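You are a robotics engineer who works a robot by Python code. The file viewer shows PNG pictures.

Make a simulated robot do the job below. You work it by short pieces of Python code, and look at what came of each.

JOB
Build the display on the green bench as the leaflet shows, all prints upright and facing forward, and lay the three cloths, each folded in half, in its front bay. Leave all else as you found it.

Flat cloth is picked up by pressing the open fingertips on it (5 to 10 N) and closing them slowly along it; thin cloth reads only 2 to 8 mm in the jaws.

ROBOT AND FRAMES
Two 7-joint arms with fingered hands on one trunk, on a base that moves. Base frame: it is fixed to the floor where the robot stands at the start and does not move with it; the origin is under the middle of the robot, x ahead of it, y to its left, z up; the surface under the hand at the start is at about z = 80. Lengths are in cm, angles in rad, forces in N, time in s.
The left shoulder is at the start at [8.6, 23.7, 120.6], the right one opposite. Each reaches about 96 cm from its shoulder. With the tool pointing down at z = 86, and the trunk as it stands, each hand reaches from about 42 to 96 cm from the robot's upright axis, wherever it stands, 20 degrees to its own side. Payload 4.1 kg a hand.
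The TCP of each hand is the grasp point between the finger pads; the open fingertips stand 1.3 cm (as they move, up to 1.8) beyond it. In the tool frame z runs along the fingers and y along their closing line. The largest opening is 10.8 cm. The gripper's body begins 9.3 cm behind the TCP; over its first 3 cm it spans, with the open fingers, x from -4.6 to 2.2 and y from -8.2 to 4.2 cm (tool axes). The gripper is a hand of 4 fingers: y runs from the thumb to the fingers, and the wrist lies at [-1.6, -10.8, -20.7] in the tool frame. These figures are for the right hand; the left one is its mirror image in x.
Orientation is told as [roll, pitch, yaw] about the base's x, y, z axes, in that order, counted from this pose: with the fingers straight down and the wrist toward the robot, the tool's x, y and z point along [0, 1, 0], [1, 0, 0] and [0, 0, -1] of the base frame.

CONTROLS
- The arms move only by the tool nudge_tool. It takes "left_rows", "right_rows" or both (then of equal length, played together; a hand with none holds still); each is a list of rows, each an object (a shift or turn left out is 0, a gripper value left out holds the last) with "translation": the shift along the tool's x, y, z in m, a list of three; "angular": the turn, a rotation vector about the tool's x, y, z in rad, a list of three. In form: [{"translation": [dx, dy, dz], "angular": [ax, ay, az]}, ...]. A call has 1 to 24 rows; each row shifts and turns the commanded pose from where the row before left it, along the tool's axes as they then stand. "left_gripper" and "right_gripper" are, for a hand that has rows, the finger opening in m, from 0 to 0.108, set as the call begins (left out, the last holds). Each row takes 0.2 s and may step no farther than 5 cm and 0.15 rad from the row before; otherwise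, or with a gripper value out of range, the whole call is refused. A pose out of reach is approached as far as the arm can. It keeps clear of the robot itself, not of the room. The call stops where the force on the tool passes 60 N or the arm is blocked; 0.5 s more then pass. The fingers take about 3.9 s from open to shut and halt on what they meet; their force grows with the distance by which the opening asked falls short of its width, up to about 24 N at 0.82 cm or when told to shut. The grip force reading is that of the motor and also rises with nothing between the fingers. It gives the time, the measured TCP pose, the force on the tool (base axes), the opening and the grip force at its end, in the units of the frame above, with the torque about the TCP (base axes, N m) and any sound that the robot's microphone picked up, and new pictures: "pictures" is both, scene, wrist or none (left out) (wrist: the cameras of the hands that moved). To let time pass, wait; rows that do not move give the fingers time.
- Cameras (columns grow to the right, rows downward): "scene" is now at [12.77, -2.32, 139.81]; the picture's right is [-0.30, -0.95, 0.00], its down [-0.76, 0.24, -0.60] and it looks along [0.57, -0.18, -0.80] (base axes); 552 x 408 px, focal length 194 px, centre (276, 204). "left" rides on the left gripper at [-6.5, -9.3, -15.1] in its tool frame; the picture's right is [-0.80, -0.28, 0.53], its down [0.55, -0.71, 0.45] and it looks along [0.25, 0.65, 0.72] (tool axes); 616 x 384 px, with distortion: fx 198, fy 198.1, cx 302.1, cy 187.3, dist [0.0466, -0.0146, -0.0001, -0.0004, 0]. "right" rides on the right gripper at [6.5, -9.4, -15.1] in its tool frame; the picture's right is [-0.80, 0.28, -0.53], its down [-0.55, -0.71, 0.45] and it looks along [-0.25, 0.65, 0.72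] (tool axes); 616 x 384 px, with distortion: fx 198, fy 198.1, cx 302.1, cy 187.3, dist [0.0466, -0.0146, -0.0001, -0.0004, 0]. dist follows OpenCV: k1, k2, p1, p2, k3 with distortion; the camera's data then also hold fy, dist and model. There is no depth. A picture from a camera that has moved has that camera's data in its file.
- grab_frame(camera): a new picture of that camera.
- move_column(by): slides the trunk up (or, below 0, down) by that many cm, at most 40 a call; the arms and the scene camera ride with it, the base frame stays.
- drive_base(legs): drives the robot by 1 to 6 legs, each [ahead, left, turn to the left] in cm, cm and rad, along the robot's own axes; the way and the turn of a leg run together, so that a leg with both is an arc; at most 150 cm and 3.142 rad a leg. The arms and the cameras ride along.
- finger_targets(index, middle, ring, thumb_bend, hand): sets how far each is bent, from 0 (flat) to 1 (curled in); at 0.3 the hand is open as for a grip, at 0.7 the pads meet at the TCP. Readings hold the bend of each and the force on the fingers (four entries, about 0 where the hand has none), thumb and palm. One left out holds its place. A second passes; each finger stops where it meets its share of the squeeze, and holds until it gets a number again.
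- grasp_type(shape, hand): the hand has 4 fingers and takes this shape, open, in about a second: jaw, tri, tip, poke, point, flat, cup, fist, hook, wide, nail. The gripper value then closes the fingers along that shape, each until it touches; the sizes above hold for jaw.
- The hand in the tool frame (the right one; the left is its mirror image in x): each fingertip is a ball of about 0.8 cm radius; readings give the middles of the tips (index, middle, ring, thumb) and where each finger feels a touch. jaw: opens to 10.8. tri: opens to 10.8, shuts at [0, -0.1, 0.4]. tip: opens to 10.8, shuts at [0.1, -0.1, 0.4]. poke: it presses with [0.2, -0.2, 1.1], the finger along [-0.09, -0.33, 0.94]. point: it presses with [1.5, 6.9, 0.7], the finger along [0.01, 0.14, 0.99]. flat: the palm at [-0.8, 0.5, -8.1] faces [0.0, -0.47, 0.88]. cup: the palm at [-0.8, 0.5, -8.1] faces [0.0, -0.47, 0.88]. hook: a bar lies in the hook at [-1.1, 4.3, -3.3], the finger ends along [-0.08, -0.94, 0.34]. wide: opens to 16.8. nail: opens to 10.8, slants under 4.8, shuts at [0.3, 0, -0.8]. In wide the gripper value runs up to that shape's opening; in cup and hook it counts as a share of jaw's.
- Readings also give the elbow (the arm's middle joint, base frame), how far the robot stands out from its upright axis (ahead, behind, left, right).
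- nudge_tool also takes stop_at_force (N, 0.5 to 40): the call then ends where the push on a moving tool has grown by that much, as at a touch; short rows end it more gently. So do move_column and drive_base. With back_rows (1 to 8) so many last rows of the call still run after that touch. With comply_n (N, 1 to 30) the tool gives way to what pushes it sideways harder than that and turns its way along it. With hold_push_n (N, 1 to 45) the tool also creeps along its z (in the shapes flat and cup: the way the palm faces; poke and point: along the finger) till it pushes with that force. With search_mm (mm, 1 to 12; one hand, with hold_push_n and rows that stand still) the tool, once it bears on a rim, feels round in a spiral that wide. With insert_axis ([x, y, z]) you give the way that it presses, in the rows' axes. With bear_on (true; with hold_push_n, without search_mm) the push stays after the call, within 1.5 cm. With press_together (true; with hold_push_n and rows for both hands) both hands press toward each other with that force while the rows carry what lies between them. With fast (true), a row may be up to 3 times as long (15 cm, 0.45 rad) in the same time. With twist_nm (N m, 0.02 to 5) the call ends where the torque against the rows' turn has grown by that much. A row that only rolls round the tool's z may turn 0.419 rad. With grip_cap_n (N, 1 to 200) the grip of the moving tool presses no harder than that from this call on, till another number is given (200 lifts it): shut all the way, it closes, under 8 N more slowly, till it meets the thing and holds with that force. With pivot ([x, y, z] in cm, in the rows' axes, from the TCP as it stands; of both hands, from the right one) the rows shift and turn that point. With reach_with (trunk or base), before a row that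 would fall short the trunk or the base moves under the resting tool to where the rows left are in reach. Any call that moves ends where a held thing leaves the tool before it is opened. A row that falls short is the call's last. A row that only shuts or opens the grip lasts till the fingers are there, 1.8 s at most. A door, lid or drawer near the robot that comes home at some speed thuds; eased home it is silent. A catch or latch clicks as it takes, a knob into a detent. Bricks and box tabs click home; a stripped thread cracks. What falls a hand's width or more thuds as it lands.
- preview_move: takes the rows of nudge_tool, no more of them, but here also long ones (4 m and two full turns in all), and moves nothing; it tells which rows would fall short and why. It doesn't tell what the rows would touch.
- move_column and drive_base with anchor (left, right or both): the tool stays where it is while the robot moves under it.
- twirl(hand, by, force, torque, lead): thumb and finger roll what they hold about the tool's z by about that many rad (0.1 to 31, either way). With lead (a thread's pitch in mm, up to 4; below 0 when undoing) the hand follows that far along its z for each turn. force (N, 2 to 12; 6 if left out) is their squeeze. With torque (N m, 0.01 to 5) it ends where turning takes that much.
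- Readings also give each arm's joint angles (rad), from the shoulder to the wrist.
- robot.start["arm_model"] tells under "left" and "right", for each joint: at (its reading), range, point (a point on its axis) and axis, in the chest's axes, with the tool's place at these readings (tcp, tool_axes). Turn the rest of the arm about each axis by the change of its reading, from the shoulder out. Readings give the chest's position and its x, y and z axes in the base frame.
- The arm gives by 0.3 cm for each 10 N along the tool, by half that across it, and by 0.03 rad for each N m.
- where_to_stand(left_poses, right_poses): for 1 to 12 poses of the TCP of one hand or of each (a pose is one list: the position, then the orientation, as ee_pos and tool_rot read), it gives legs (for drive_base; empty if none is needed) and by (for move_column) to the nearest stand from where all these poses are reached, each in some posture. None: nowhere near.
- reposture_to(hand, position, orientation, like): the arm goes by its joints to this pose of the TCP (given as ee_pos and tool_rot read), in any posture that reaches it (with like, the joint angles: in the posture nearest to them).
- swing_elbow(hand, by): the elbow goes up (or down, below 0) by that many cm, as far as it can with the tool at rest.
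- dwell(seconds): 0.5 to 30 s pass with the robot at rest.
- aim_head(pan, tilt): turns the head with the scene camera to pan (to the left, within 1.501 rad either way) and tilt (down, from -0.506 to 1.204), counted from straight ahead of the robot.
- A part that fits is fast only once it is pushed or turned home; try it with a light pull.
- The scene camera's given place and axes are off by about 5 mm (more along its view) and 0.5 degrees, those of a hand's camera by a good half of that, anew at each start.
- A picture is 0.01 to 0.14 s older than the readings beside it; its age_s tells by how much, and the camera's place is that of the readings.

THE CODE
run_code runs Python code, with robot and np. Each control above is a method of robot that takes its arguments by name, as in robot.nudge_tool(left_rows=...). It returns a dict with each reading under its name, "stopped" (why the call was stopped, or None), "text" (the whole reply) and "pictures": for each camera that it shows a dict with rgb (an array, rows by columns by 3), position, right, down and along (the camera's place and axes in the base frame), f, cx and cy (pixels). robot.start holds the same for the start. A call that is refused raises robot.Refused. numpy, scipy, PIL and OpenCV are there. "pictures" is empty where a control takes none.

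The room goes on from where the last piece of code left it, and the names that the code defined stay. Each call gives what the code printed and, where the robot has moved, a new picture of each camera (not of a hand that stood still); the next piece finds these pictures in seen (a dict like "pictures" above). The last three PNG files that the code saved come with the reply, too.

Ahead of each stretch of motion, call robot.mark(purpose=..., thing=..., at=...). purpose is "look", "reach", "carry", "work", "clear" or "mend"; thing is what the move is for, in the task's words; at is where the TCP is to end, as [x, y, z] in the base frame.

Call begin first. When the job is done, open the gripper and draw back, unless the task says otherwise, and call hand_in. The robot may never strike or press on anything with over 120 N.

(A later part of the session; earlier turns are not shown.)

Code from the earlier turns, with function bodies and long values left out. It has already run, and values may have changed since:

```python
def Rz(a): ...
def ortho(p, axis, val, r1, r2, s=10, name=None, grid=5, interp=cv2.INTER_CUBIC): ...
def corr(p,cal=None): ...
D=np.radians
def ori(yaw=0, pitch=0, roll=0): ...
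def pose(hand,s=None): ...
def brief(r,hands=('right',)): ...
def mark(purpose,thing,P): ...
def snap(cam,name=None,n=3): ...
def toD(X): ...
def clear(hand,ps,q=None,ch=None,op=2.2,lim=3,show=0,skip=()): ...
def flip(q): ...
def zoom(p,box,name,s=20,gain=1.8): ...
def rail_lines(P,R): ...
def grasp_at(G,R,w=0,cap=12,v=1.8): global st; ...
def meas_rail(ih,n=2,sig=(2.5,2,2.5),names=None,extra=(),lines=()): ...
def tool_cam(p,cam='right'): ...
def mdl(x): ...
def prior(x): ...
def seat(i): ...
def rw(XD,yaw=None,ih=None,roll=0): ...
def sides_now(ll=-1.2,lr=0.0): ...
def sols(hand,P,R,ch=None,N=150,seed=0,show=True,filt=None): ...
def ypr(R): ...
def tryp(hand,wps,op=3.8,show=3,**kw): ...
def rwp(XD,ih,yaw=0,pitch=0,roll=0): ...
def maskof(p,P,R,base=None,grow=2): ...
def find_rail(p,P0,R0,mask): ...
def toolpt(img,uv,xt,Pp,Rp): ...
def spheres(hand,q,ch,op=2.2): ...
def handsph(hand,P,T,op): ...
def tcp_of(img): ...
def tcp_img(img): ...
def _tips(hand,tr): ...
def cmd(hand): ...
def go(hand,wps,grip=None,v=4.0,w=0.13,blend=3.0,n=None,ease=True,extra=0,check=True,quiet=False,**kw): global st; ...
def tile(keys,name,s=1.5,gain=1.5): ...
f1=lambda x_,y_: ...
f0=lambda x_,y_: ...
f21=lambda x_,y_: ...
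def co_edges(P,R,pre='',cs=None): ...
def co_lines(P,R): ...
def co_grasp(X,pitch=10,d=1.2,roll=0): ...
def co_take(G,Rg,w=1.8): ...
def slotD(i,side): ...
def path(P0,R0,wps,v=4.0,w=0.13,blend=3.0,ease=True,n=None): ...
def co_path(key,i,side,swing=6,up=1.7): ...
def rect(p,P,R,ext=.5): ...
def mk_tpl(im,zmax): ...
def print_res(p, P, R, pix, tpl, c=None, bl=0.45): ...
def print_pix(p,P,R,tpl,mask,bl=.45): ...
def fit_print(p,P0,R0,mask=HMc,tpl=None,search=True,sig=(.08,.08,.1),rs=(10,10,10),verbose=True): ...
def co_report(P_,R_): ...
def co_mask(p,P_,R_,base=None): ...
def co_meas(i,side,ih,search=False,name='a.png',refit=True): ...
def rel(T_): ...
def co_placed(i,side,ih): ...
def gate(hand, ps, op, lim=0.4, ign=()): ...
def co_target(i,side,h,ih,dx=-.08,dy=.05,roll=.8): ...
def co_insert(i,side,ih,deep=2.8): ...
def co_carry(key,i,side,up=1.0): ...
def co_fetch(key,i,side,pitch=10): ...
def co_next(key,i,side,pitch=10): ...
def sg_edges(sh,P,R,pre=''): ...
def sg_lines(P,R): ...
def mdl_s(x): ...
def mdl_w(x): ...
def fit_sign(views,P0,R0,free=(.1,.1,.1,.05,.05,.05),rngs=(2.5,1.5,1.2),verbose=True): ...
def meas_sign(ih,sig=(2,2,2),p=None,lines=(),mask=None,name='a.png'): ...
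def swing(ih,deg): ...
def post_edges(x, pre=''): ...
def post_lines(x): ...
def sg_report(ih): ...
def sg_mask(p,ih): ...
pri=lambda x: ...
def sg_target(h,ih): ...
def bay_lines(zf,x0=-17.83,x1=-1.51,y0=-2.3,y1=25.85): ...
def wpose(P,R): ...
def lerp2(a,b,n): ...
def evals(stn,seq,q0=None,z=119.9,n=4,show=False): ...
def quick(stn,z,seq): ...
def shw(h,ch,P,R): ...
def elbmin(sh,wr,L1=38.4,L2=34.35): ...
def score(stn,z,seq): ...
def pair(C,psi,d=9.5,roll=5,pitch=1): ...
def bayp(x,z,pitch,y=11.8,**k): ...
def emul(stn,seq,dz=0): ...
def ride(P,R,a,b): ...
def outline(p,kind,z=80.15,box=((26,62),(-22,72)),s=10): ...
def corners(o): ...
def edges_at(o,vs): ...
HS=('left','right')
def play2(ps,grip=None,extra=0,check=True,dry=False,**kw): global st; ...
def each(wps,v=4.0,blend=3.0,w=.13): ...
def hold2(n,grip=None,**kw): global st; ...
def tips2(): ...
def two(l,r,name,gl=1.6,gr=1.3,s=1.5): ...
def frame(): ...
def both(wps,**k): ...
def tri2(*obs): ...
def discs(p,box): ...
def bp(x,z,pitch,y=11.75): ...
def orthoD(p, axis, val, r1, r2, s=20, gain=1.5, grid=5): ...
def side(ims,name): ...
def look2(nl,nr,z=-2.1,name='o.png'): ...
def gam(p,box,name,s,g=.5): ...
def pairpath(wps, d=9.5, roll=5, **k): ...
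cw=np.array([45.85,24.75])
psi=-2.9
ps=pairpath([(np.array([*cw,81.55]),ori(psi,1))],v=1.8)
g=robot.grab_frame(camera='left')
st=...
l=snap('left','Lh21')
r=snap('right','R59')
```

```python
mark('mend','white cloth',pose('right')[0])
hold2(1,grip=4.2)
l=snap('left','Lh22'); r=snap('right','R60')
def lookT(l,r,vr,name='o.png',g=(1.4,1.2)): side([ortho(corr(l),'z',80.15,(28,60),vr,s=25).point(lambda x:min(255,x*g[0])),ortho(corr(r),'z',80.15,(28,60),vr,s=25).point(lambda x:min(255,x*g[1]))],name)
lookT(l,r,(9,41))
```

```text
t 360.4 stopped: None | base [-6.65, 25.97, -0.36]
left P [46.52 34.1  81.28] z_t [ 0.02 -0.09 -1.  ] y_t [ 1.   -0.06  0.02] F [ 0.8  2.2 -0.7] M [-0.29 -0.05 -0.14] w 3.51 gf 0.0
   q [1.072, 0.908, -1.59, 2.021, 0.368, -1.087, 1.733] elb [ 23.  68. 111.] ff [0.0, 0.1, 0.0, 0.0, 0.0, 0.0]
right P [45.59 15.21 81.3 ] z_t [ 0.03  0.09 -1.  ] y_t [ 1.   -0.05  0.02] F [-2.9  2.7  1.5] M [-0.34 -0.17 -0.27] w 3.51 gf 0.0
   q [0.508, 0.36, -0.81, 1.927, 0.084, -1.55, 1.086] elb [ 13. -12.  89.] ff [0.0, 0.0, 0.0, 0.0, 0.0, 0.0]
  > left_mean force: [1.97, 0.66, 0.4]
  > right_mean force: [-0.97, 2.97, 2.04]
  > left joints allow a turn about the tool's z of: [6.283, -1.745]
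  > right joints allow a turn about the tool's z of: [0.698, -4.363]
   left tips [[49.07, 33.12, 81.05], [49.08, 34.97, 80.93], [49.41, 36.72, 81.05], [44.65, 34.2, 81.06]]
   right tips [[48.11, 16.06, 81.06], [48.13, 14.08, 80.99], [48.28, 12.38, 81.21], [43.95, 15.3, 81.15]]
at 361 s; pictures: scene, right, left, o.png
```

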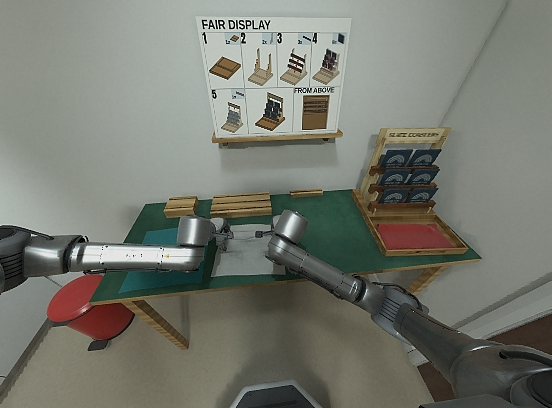

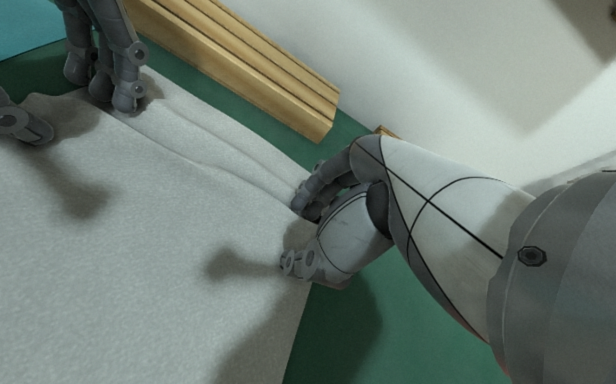

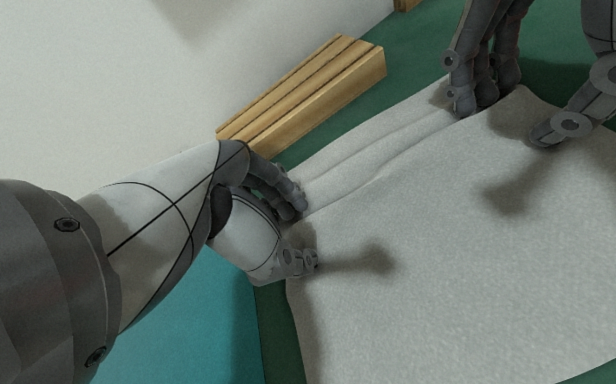

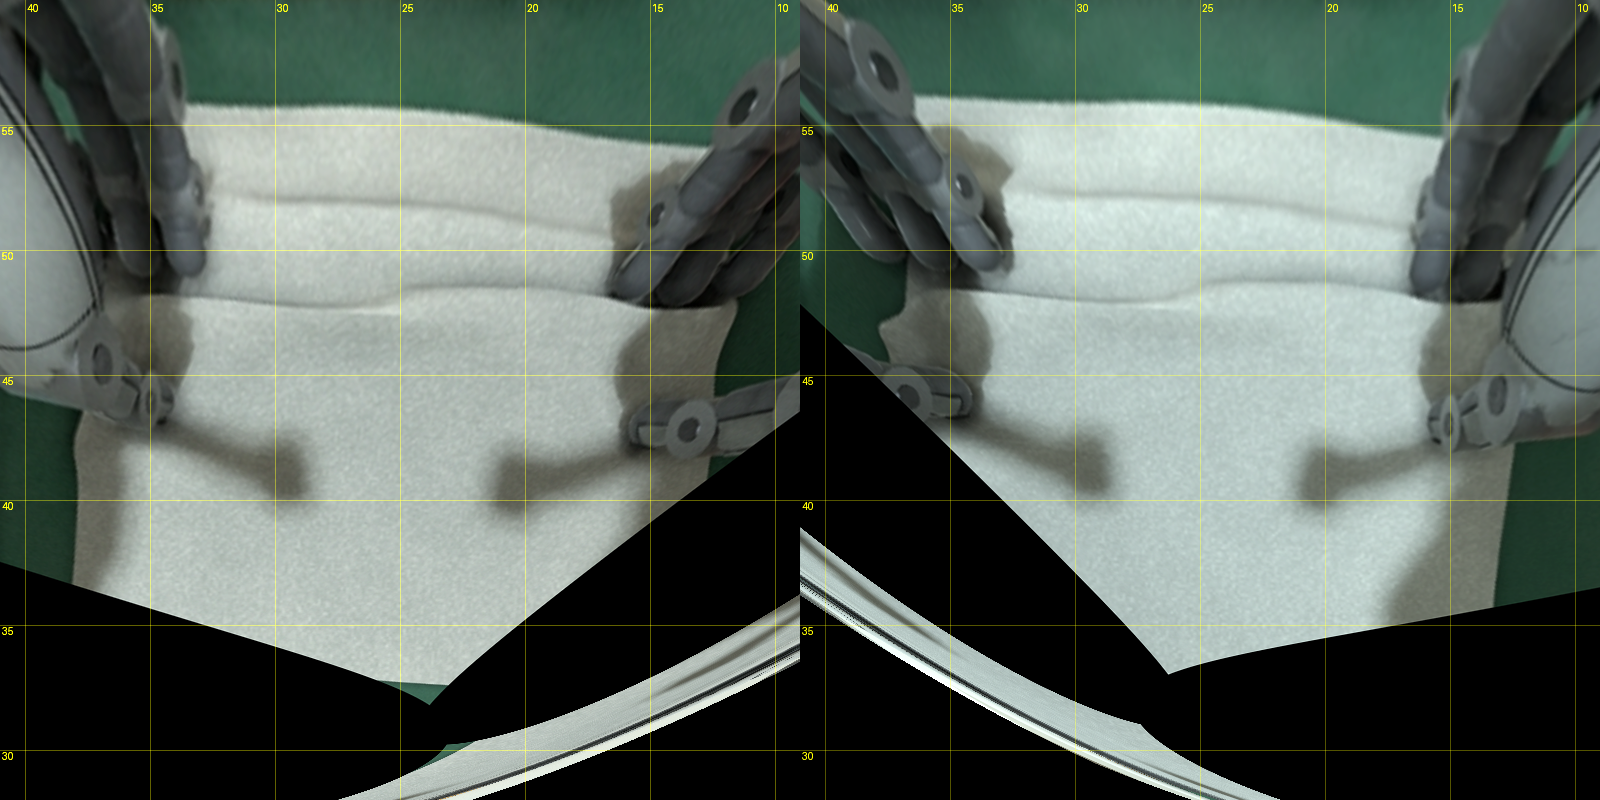

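```python
ps=pairpath([(np.array([45.2,24.75,83.6]),ori(-2.0,2))],v=1.2)
play2(ps)
for h in HS: st=robot.grasp_type(shape='tip',hand=h)
brief(st,HS); tips2(); print([st[h+'_fingertips'] for h in HS],[st[h+'_bend'] for h in HS])
l=snap('left','Lh23'); r=snap('right','R61'); lookT(l,r,(9,41)); two(l,r,'two.png',gl=1.4,gr=1.2)
p=snap('scene','S22'); ortho(corr(p),'z',80.15,(26,60),(9,41),s=25,name='z1.png');
```

```text
rows 5 max step 0.8 cm 0.01 rad every row is in reach
t 362.5 stopped: None | base [-6.65, 25.97, -0.36]
left P [45.56 34.27 83.71] z_t [ 0.03 -0.09 -0.99] y_t [ 1.   -0.04  0.03] F [ 1.6  0.8 -0.4] M [-0.22  0.24 -0.31] w 4.25 gf 0.1
   q [1.084, 0.939, -1.567, 2.098, 0.377, -1.147, 1.751] elb [ 23.  69. 112.] ff [0.0, 0.0, 0.1, 0.0, 0.0, 0.0]
right P [44.92 15.3  83.65] z_t [ 0.03  0.09 -1.  ] y_t [ 1.   -0.04  0.03] F [ 1.3  0.6 -1.3] M [ 0.18 -0.03 -0.1 ] w 4.33 gf 0.1
   q [0.522, 0.363, -0.796, 1.988, 0.101, -1.609, 1.07] elb [ 14. -12.  90.] ff [0.1, 0.1, 0.0, 0.0, 0.0, 0.1]
  > left joints allow a turn about the tool's z of: [6.283, -1.571]
  > right joints allow a turn about the tool's z of: [0.698, -4.363]
t 364.3 stopped: None | base [-6.65, 25.97, -0.36]
left P [45.54 34.25 83.69] z_t [ 0.03 -0.09 -0.99] y_t [ 1.   -0.04  0.04] F [ 1.5  1.  -1. ] M [-0.29  0.21 -0.34] w 10.51 gf 0.0
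   q [1.082, 0.939, -1.567, 2.1, 0.374, -1.147, 1.752] elb [ 23.  69. 112.] ff [0.0, 0.1, 0.0, 0.0, 0.0, 0.0]
right P [44.89 15.27 83.67] z_t [ 0.03  0.09 -1.  ] y_t [ 1.   -0.04  0.03] F [ 1.2  0.5 -1.2] M [ 0.16 -0.04 -0.08] w 10.43 gf 0.1
   q [0.52, 0.363, -0.796, 1.99, 0.101, -1.609, 1.07] elb [ 14. -12.  90.] ff [0.1, 0.1, 0.0, 0.0, 0.0, 0.1]
   left tips [[51.64, 34.0, 83.6], [45.07, 35.71, 88.58], [44.56, 37.48, 89.3], [39.53, 35.22, 83.21]]
   right tips [[50.89, 15.18, 83.46], [44.35, 13.92, 88.49], [43.96, 12.12, 89.08], [38.78, 14.78, 83.27]]
[[[0.0, 6.1, 0.32], [0.98, -0.34, -5.02], [2.66, -0.89, -5.91], [0.76, -6.06, 0.19]], [[0.09, 5.99, 0.41], [-0.95, -0.35, -4.93], [-2.7, -0.65, -5.69], [-0.73, -6.1, 0.15]]] [[0.3, 0.93, 0.95, 0.32], [0.31, 0.92, 0.93, 0.3]]
at 364 s; pictures: scene, right, left, o.png, two.png, z1.png
```

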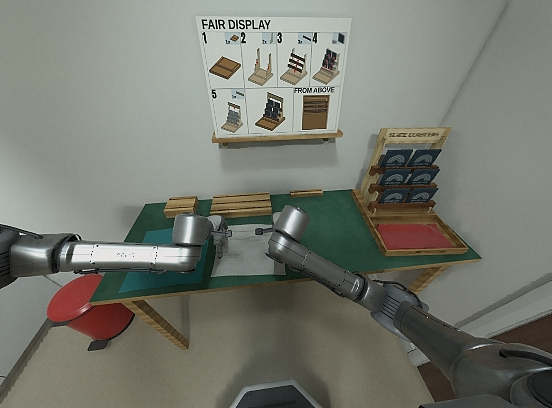

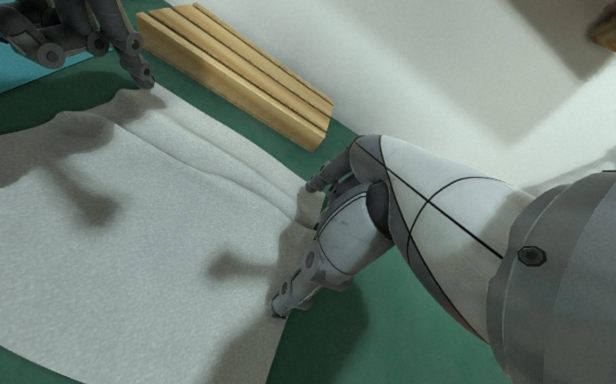

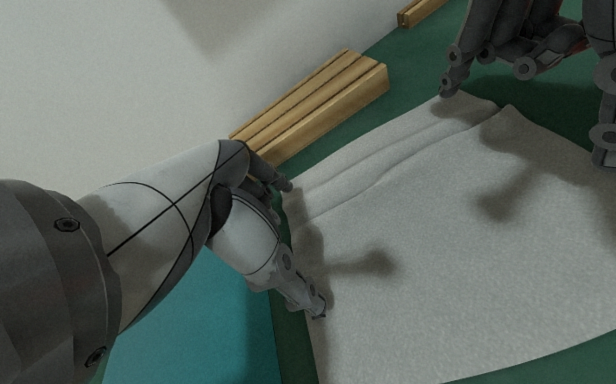

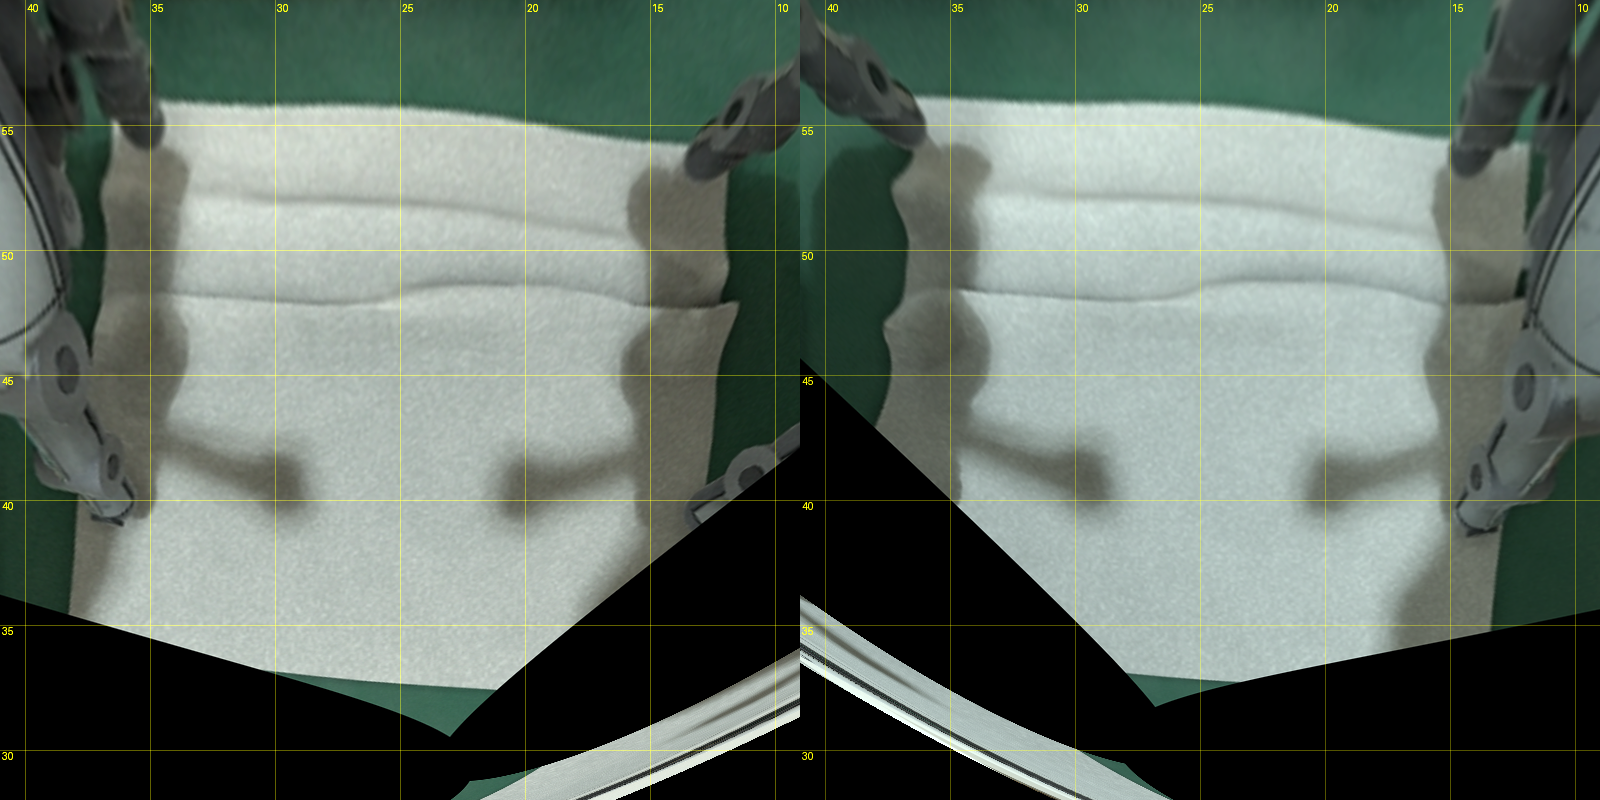

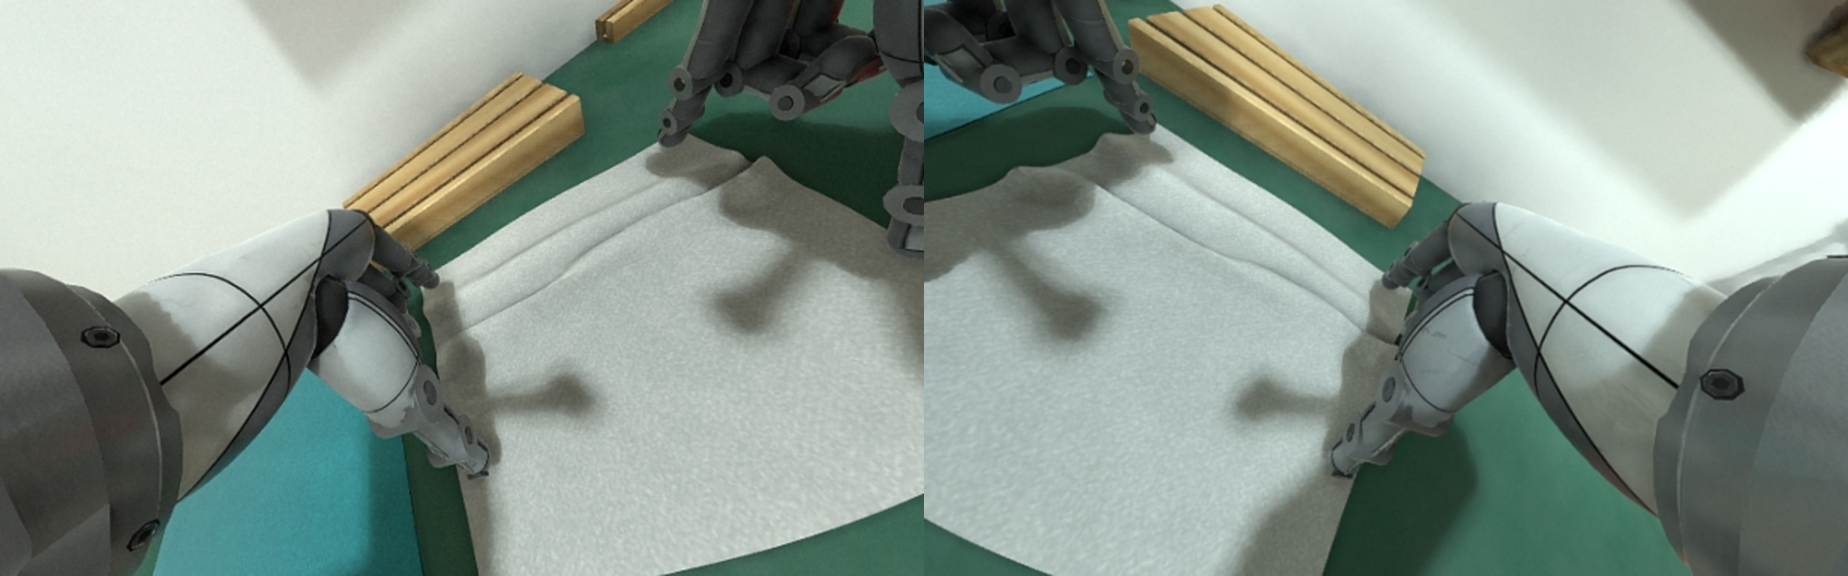

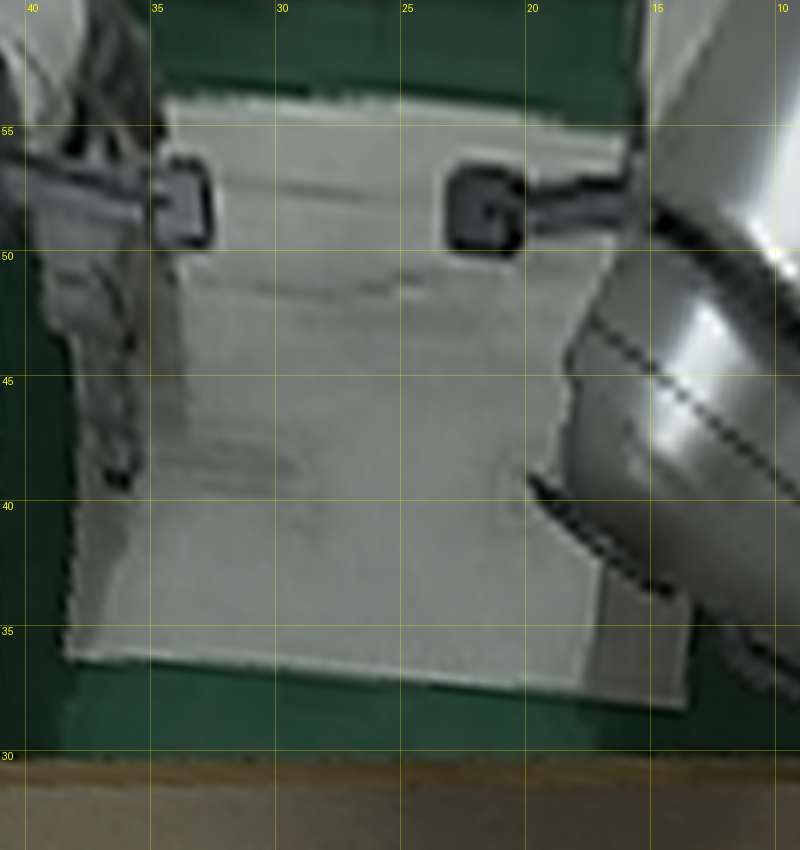

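```python
cw=np.array([44.25,25.0]); psi=-3.8
ps=pairpath([(np.array([*cw,83.5]),ori(psi,1.8))],d=10,n=11)
ps2={h:path(*ps[h][-1],[pair([*cw,81.6],psi,d=10,pitch=1.8)[h]],n=4) for h in HS}
mark('reach','white cloth',ps2['right'][-1][0]-[0,0,.3])
play2({h:ps[h]+ps2[h] for h in HS},grip=3.4); tips2(); print([st[h+'_fingertips'] for h in HS])
l=snap('left','Lh24'); r=snap('right','R62'); two(l,r,'two.png',gl=1.4,gr=1.2)
```

```text
rows 15 max step 0.6 cm 0.00 rad every row is in reach
t 367.7 stopped: None | base [-6.65, 25.97, -0.36]
left P [44.9  35.03 81.57] z_t [ 0.03 -0.1  -0.99] y_t [ 1.   -0.06  0.03] F [ 0.9  0.7 -0.6] M [-0.04  0.03  0.11] w 3.4 gf 0.1
   q [1.049, 0.948, -1.593, 2.08, 0.323, -1.093, 1.749] elb [ 22.  70. 112.] ff [0.0, 0.0, 0.0, 0.0, 0.1, 0.0]
right P [43.58 14.93 81.59] z_t [ 0.04  0.08 -1.  ] y_t [ 1.   -0.06  0.03] F [-0.3 -0.1  2.1] M [0.13 0.23 0.07] w 3.29 gf 0.1
   q [0.471, 0.361, -0.815, 1.991, 0.049, -1.592, 1.093] elb [ 12. -12.  88.] ff [0.0, 0.1, 0.0, 0.1, 0.0, 0.0]
  > left joints allow a turn about the tool's z of: [6.283, -1.571]
  > right joints allow a turn about the tool's z of: [0.873, -4.538]
   left tips [[47.31, 34.88, 81.25], [44.47, 36.46, 86.57], [43.94, 38.32, 87.27], [42.25, 35.38, 81.16]]
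   right tips [[46.01, 14.89, 81.22], [42.95, 13.65, 86.49], [42.48, 11.75, 87.19], [41.12, 14.93, 81.16]]
[[[0.04, 2.4, 0.4], [0.93, -0.35, -5.12], [2.68, -0.98, -6.01], [0.21, -2.68, 0.3]], [[0.07, 2.42, 0.45], [-0.9, -0.4, -5.01], [-2.76, -0.73, -5.88], [-0.18, -2.47, 0.34]]]
at 368 s; pictures: scene, right, left, two.png
```

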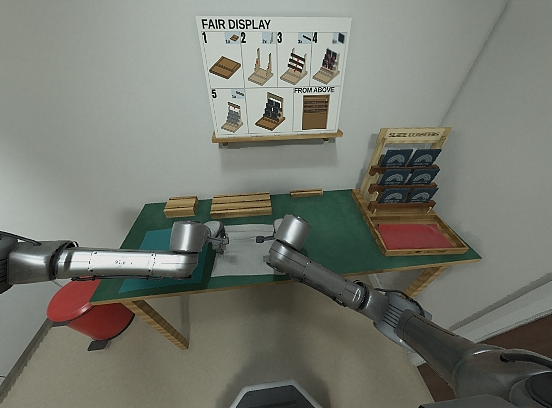

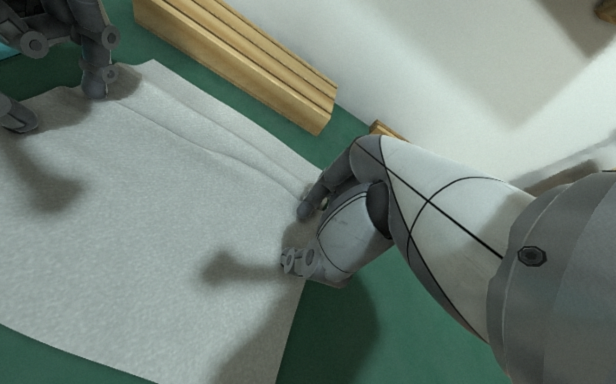

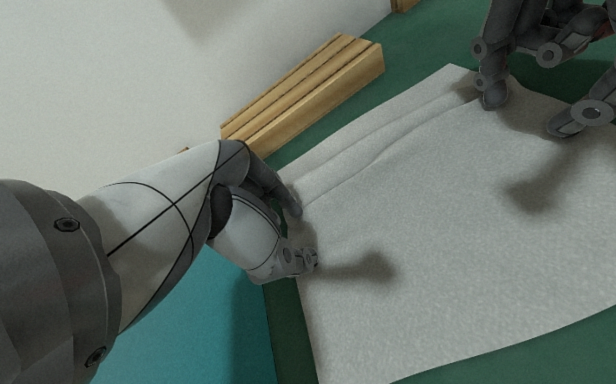

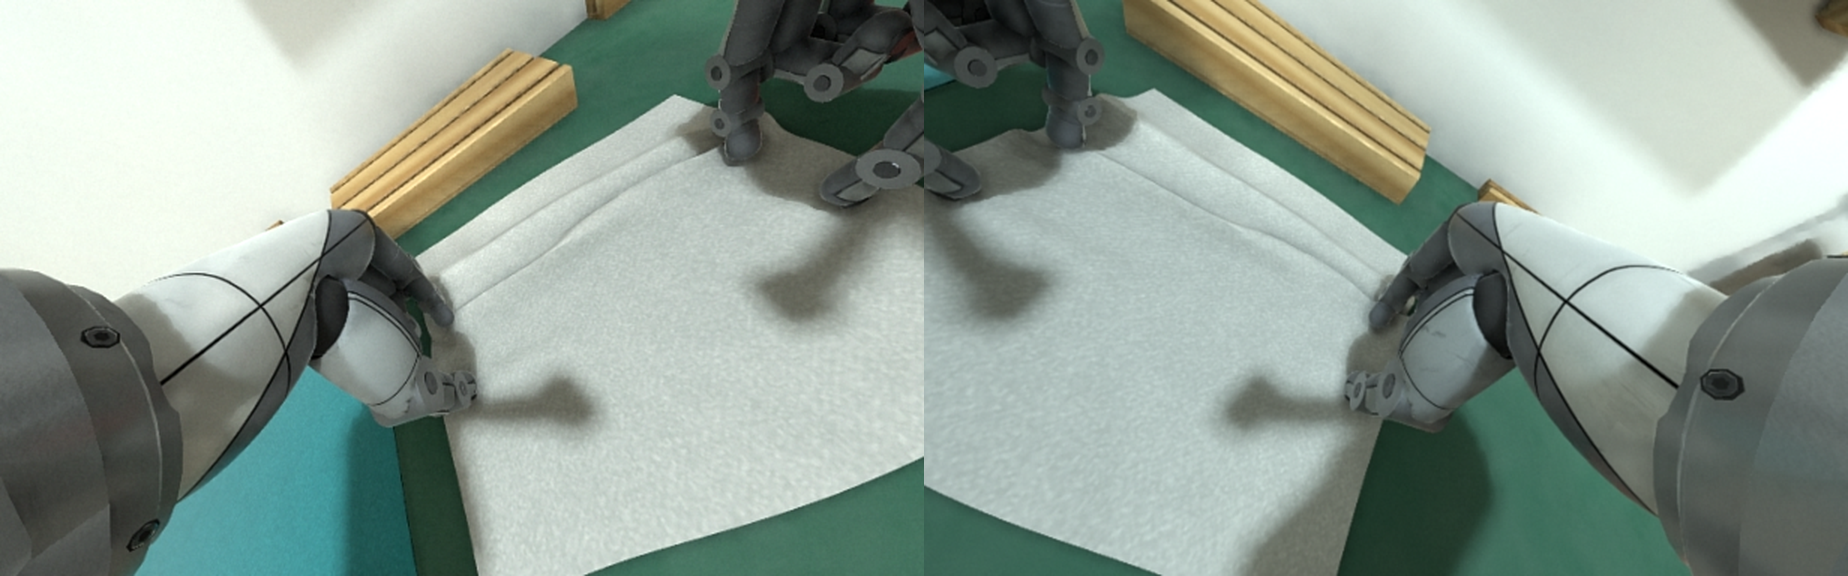

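```python
mark('work','white cloth',pose('right')[0]-[0,0,.3])
hold2(7,hold_push_n=8.5)
if min(st[h+'_wrist_force'][2] for h in HS)>5:
    hold2(3,grip=0,hold_push_n=8.5,grip_cap_n=15)
print([st[h+'_fingertips'] for h in HS])
l=snap('left','Lh25',n=1); r=snap('right','R63',n=1); lookT(l,r,(9,41)); two(l,r,'two.png',gl=1.4,gr=1.2)
```

```text
t 369.3 stopped: None | base [-6.66, 25.97, -0.36]
left P [44.83 35.   81.38] z_t [ 0.02 -0.09 -0.99] y_t [ 1.   -0.07  0.03] F [0.4 4.1 8.7] M [-0.01  0.15  0.07] w 3.48 gf 0.1
   q [1.047, 0.944, -1.593, 2.07, 0.328, -1.087, 1.742] elb [ 22.  70. 111.] ff [0.1, 0.1, 0.0, 0.1, 0.0, 0.0]
right P [43.58 14.99 81.43] z_t [ 0.03  0.08 -1.  ] y_t [ 1.   -0.06  0.03] F [-1.7 -2.4  9.6] M [ 0.14  0.17 -0.03] w 3.15 gf 0.1
   q [0.471, 0.358, -0.815, 1.981, 0.054, -1.587, 1.089] elb [ 12. -12.  88.] ff [0.0, 0.0, 0.0, 0.1, 0.0, 0.1]
  > left_mean force: [1.54, 2.98, 7.35]
  > right_mean force: [-1.15, -0.62, 6.1]
  > left joints allow a turn about the tool's z of: [6.283, -1.571]
  > right joints allow a turn about the tool's z of: [0.873, -4.538]
   left tips [[47.24, 34.85, 81.05], [44.42, 36.43, 86.38], [43.89, 38.29, 87.09], [42.42, 35.3, 81.01]]
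   right tips [[46.01, 14.96, 81.05], [42.97, 13.71, 86.33], [42.51, 11.81, 87.04], [41.11, 14.99, 81.01]]
t 371.8 stopped: stopped in row 2 (left hand): the held thing left the tool; the commanded pose is now the measured one | base [-6.65, 25.97, -0.36]
left P [44.79 34.92 81.32] z_t [ 0.02 -0.09 -0.99] y_t [ 1.   -0.07  0.03] F [-0.   0.1  2.3] M [-0.1   0.12 -0.08] w 0.0 gf 14.6
   q [1.044, 0.944, -1.59, 2.075, 0.328, -1.089, 1.742] elb [ 22.  70. 111.] ff [0.1, 0.0, 0.1, 0.1, 0.0, 0.1]
right P [43.64 15.01 81.35] z_t [ 0.03  0.08 -1.  ] y_t [ 1.   -0.06  0.02] F [-1.6  0.3  2.8] M [-0.13 -0.04  0.01] w 0.0 gf 15.0
   q [0.471, 0.358, -0.815, 1.981, 0.054, -1.59, 1.089] elb [ 12. -12.  88.] ff [0.1, 0.1, 0.1, 0.0, 0.0, 0.0]
  > left_mean force: [-1.89, 2.57, 6.0]
  > right_mean force: [-2.22, 1.38, 7.13]
  > left joints allow a turn about the tool's z of: [6.283, -1.571]
  > right joints allow a turn about the tool's z of: [0.873, -4.538]
  > stopped in row 2 (left hand): the held thing left the tool; the commanded pose is now the measured one
   left tips [[44.24, 34.68, 81.32], [44.35, 36.43, 87.21], [44.11, 38.2, 87.8], [43.33, 34.98, 80.91]]
   right tips [[43.1, 15.48, 81.26], [43.0, 13.75, 86.81], [42.66, 11.84, 87.56], [41.99, 15.23, 81.0]]
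[[[-0.28, -0.53, 0.01], [0.93, -0.38, -6.01], [2.61, -0.72, -6.77], [-0.01, -1.47, 0.37]], [[0.43, -0.57, 0.11], [-0.83, -0.44, -5.56], [-2.69, -0.64, -6.47], [0.1, -1.67, 0.32]]]
at 372 s; pictures: scene, right, left, o.png, two.png
```

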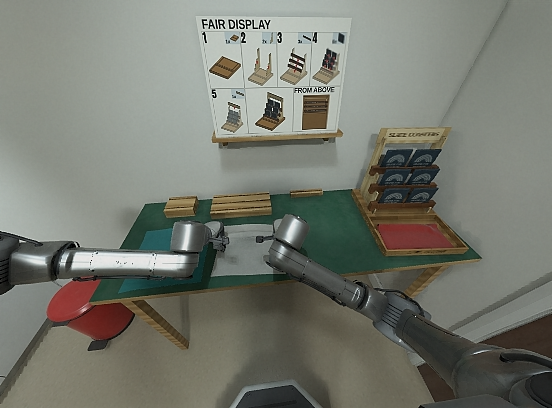

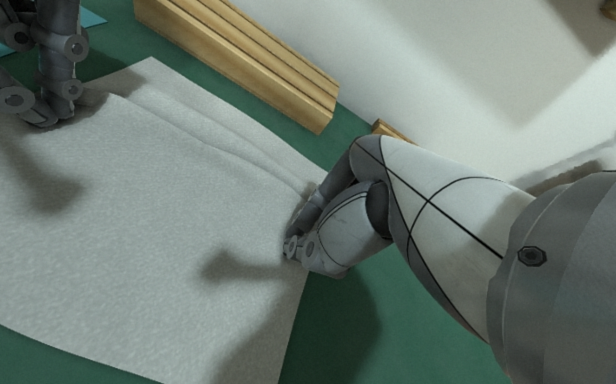

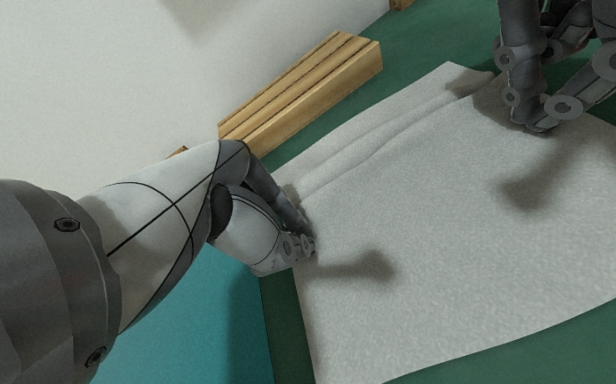

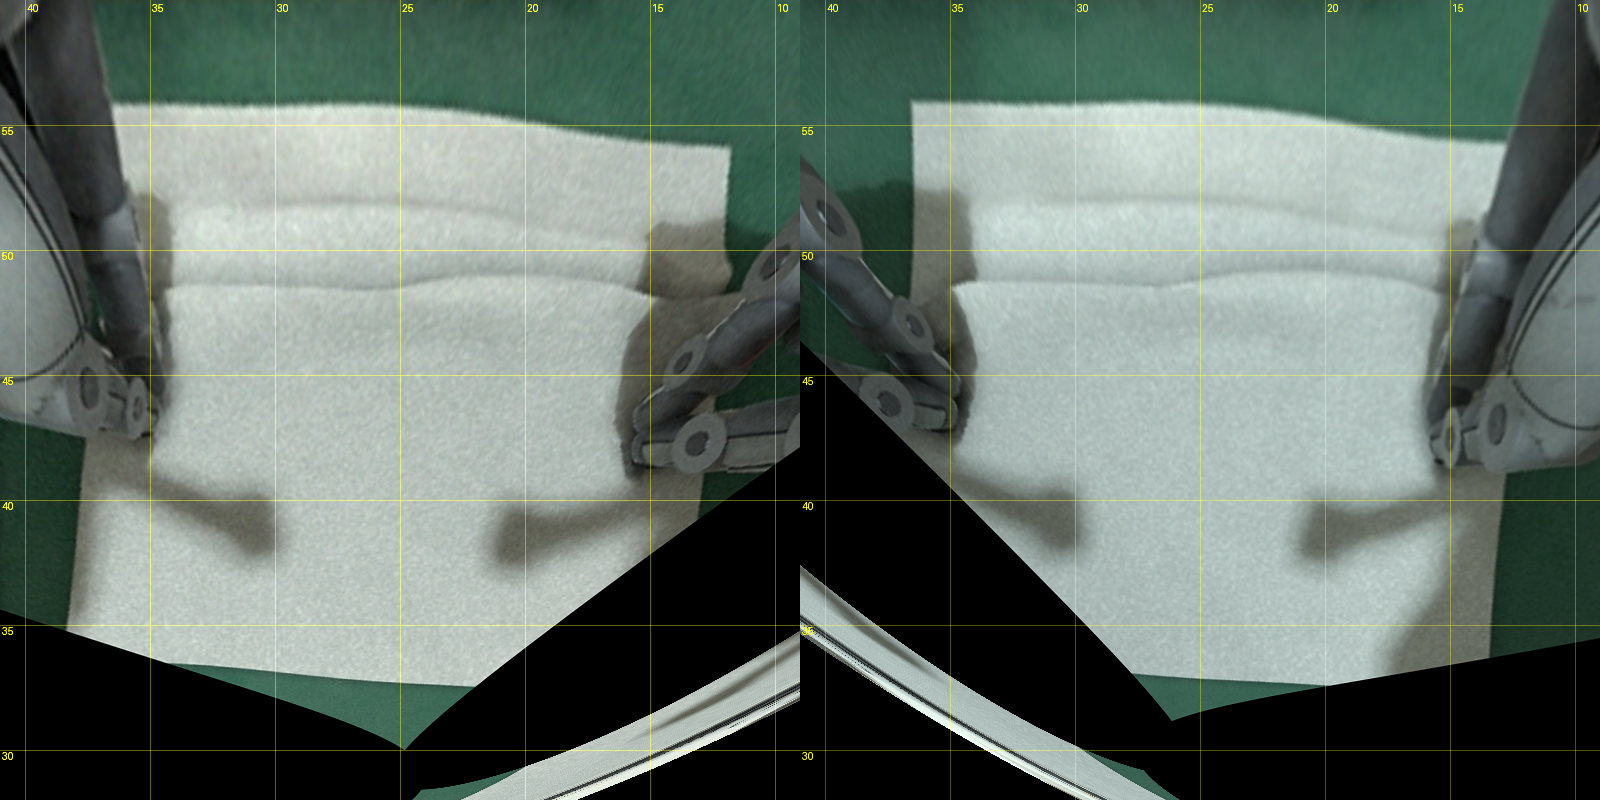

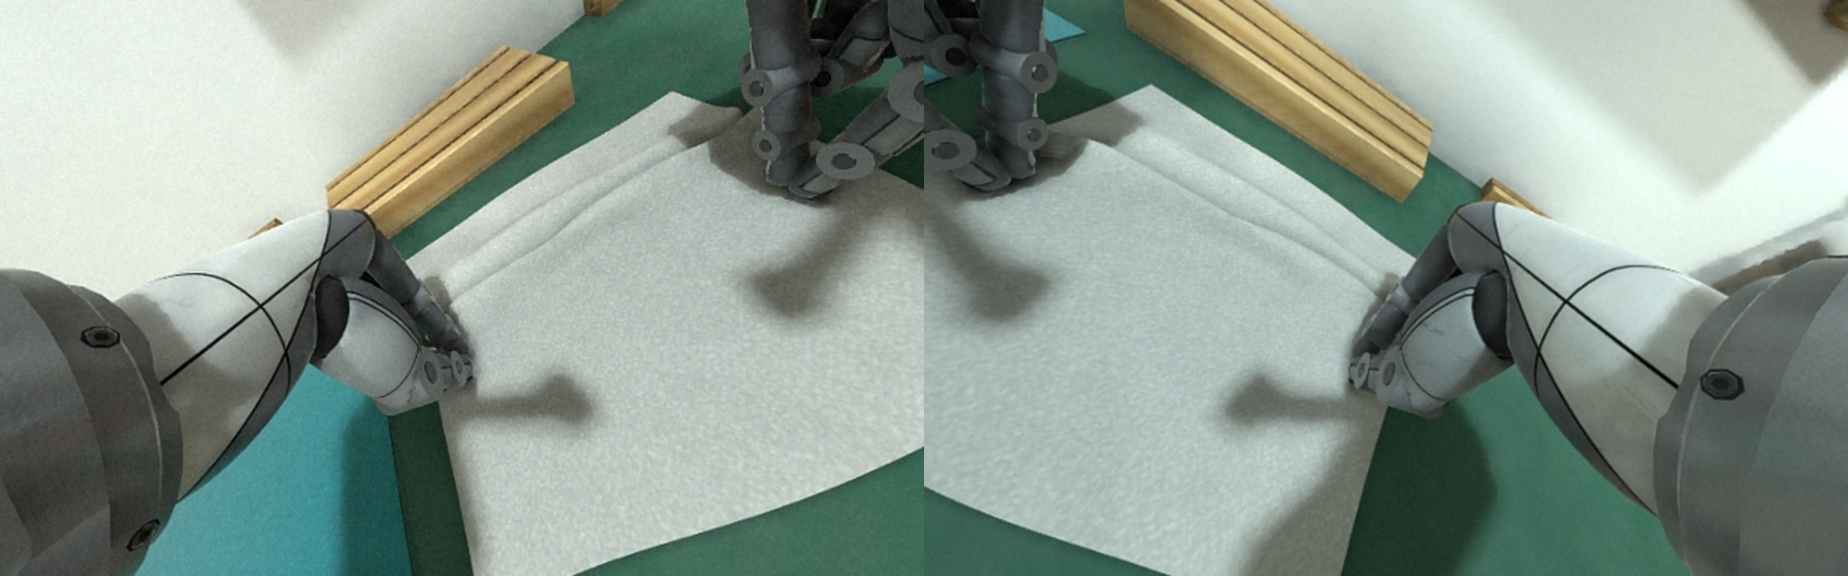

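```python
cw=np.array([44.05,25.0]); psi=-3.0
mark('mend','white cloth',pair([*cw,81.5],psi,d=10)['right'][0])
up=pair([*cw,82.8],psi,d=10,pitch=-1); up2=pair([*cw,82.9],psi,d=10,pitch=-2.5); dn=pair([*cw,81.8],psi,d=10,pitch=-2.5)
ps={h:path(*cmd(h),[up[h]],n=2)+path(*up[h],[up2[h]],n=6)+path(*up2[h],[dn[h]],n=3) for h in HS}
play2(ps,grip=4.0); tips2()
hold2(6,hold_push_n=6)
l=snap('left','Lh26',n=1); r=snap('right','R64',n=1); lookT(l,r,(9,41))
```

```text
rows 11 max step 0.8 cm 0.02 rad every row is in reach
t 374.4 stopped: None | base [-6.65, 25.97, -0.36]
left P [44.58 34.96 81.85] z_t [-0.05 -0.09 -0.99] y_t [ 1.   -0.05 -0.05] F [-1.   2.1  1.7] M [-0.28 -0.02 -0.03] w 4.0 gf 0.0
   q [1.082, 0.944, -1.578, 2.08, 0.461, -1.105, 1.705] elb [ 23.  69. 112.] ff [0.0, 0.1, 0.0, 0.0, 0.0, 0.0]
right P [43.46 15.02 81.73] z_t [-0.04  0.09 -0.99] y_t [ 1.   -0.05 -0.05] F [-1.   0.3 -0.2] M [ 0.28 -0.07  0.03] w 3.81 gf 0.0
   q [0.494, 0.346, -0.78, 1.979, 0.138, -1.644, 1.061] elb [ 13. -11.  89.] ff [0.0, 0.0, 0.0, 0.0, 0.0, 0.0]
  > left joints allow a turn about the tool's z of: [6.283, -1.571]
  > right joints allow a turn about the tool's z of: [0.698, -4.363]
   left tips [[47.28, 34.82, 81.39], [44.49, 36.3, 86.79], [44.19, 38.22, 87.67], [41.72, 35.28, 81.69]]
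   right tips [[46.12, 14.92, 81.1], [43.3, 13.79, 86.74], [42.71, 11.87, 87.55], [40.66, 15.01, 81.61]]
t 375.8 stopped: None | base [-6.65, 25.97, -0.36]
left P [44.53 34.91 81.48] z_t [-0.05 -0.09 -0.99] y_t [ 1.   -0.05 -0.04] F [0.4 2.9 4. ] M [-0.09 -0.11 -0.14] w 4.0 gf 0.0
   q [1.073, 0.939, -1.578, 2.072, 0.447, -1.103, 1.707] elb [ 23.  69. 112.] ff [0.0, 0.0, 0.0, 0.2, 0.0, 0.0]
right P [43.57 15.05 81.4 ] z_t [-0.03  0.09 -1.  ] y_t [ 1.   -0.05 -0.04] F [-2.4 -1.   6.1] M [ 0.04 -0.34 -0.14] w 4.03 gf 0.1
   q [0.49, 0.346, -0.784, 1.969, 0.126, -1.627, 1.063] elb [ 13. -11.  89.] ff [0.0, 0.0, 0.1, 0.0, 0.0, 0.0]
  > left_mean force: [0.75, 2.07, 1.95]
  > right_mean force: [-1.19, 0.11, 4.39]
  > left joints allow a turn about the tool's z of: [6.283, -1.571]
  > right joints allow a turn about the tool's z of: [0.698, -4.363]
   left tips [[47.23, 34.76, 81.04], [44.41, 36.25, 86.42], [44.11, 38.16, 87.3], [41.67, 35.23, 81.3]]
   right tips [[46.28, 14.99, 80.9], [43.36, 13.81, 86.41], [42.76, 11.89, 87.21], [40.76, 15.04, 81.25]]
at 376 s; pictures: scene, right, left, o.png
```

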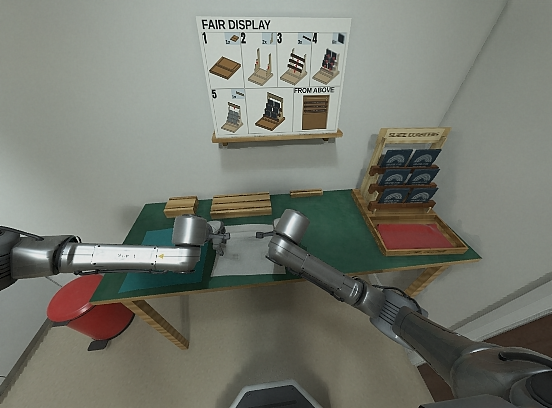

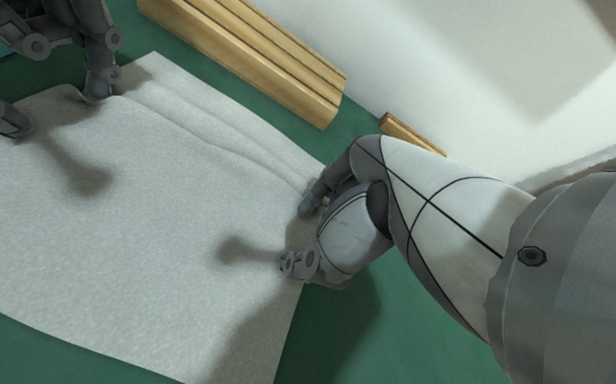

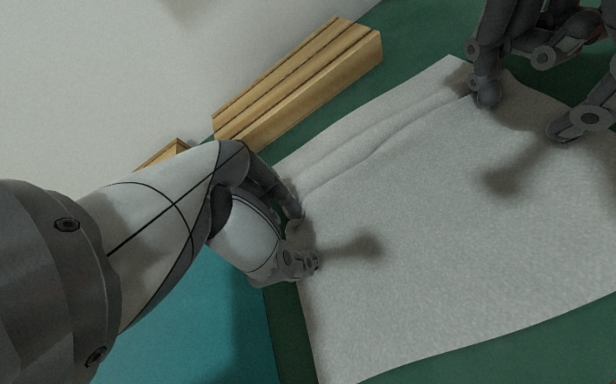

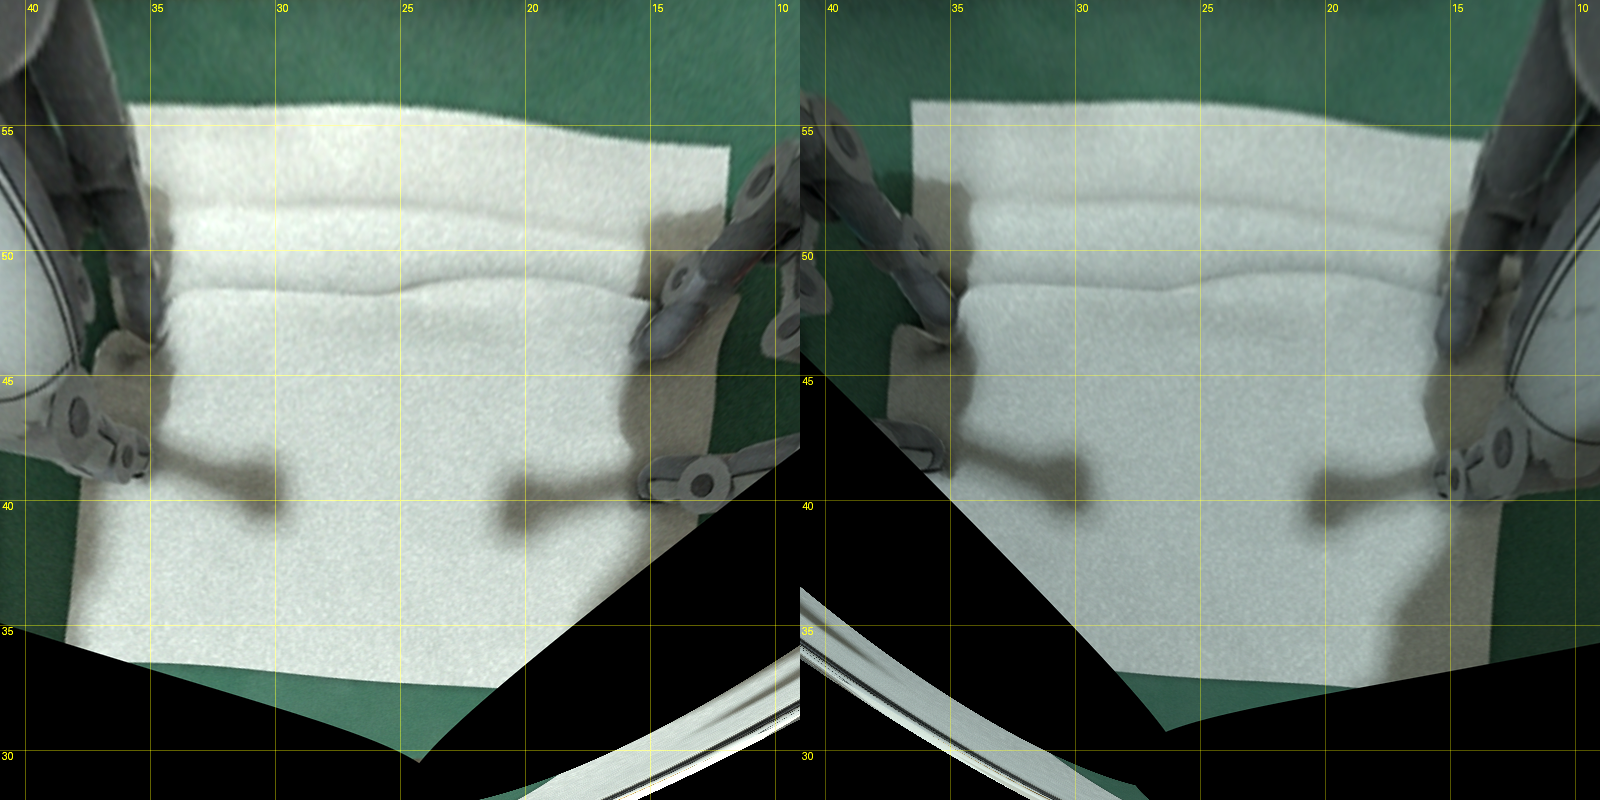

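```python
C,Rm,off=frame(); dvec=Rz(D(psi))@[-3.0,0,0]
ps=both([(C+dvec,Rm)],n=10)
mark('work','white cloth',ps['right'][-1][0])
play2(ps,hold_push_n=5); tips2(); print([st[h+'_fingertips'] for h in HS])
l=snap('left','Lh27',n=1); r=snap('right','R65',n=1); lookT(l,r,(9,41)); two(l,r,'two.png',gl=1.4,gr=1.2)
```

```text
rows 10 max step 0.4 cm 0.00 rad every row is in reach
t 378.1 stopped: None | base [-6.65, 25.97, -0.36]
left P [41.71 35.02 81.39] z_t [-0.04 -0.09 -0.99] y_t [ 1.   -0.05 -0.04] F [2.  1.6 3.8] M [-0.27 -0.29  0.01] w 4.14 gf 0.1
   q [1.033, 0.96, -1.58, 2.154, 0.389, -1.155, 1.74] elb [ 22.  70. 111.] ff [0.0, 0.1, 0.1, 0.1, 0.0, 0.0]
right P [40.62 15.2  81.43] z_t [-0.03  0.09 -1.  ] y_t [ 1.   -0.05 -0.04] F [ 3.1 -0.5  5.7] M [ 0.17 -0.18 -0.05] w 4.07 gf 0.0
   q [0.442, 0.346, -0.808, 2.053, 0.082, -1.672, 1.077] elb [ 11. -12.  88.] ff [0.1, 0.1, 0.0, 0.1, 0.0, 0.0]
  > left joints allow a turn about the tool's z of: [6.283, -1.571]
  > right joints allow a turn about the tool's z of: [0.698, -4.538]
   left tips [[44.22, 34.78, 80.9], [41.58, 36.37, 86.33], [41.28, 38.28, 87.2], [38.86, 35.34, 81.2]]
   right tips [[43.41, 15.04, 80.84], [40.41, 13.96, 86.44], [39.81, 12.05, 87.24], [37.82, 15.19, 81.28]]
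[[[-0.07, 2.53, 0.4], [0.89, -0.39, -5.03], [2.7, -0.83, -6.05], [0.2, -2.86, 0.28]], [[-0.06, 2.82, 0.48], [-0.82, -0.33, -5.09], [-2.69, -0.86, -6.03], [-0.18, -2.79, 0.24]]]
at 378 s; pictures: scene, right, left, o.png, two.png
```

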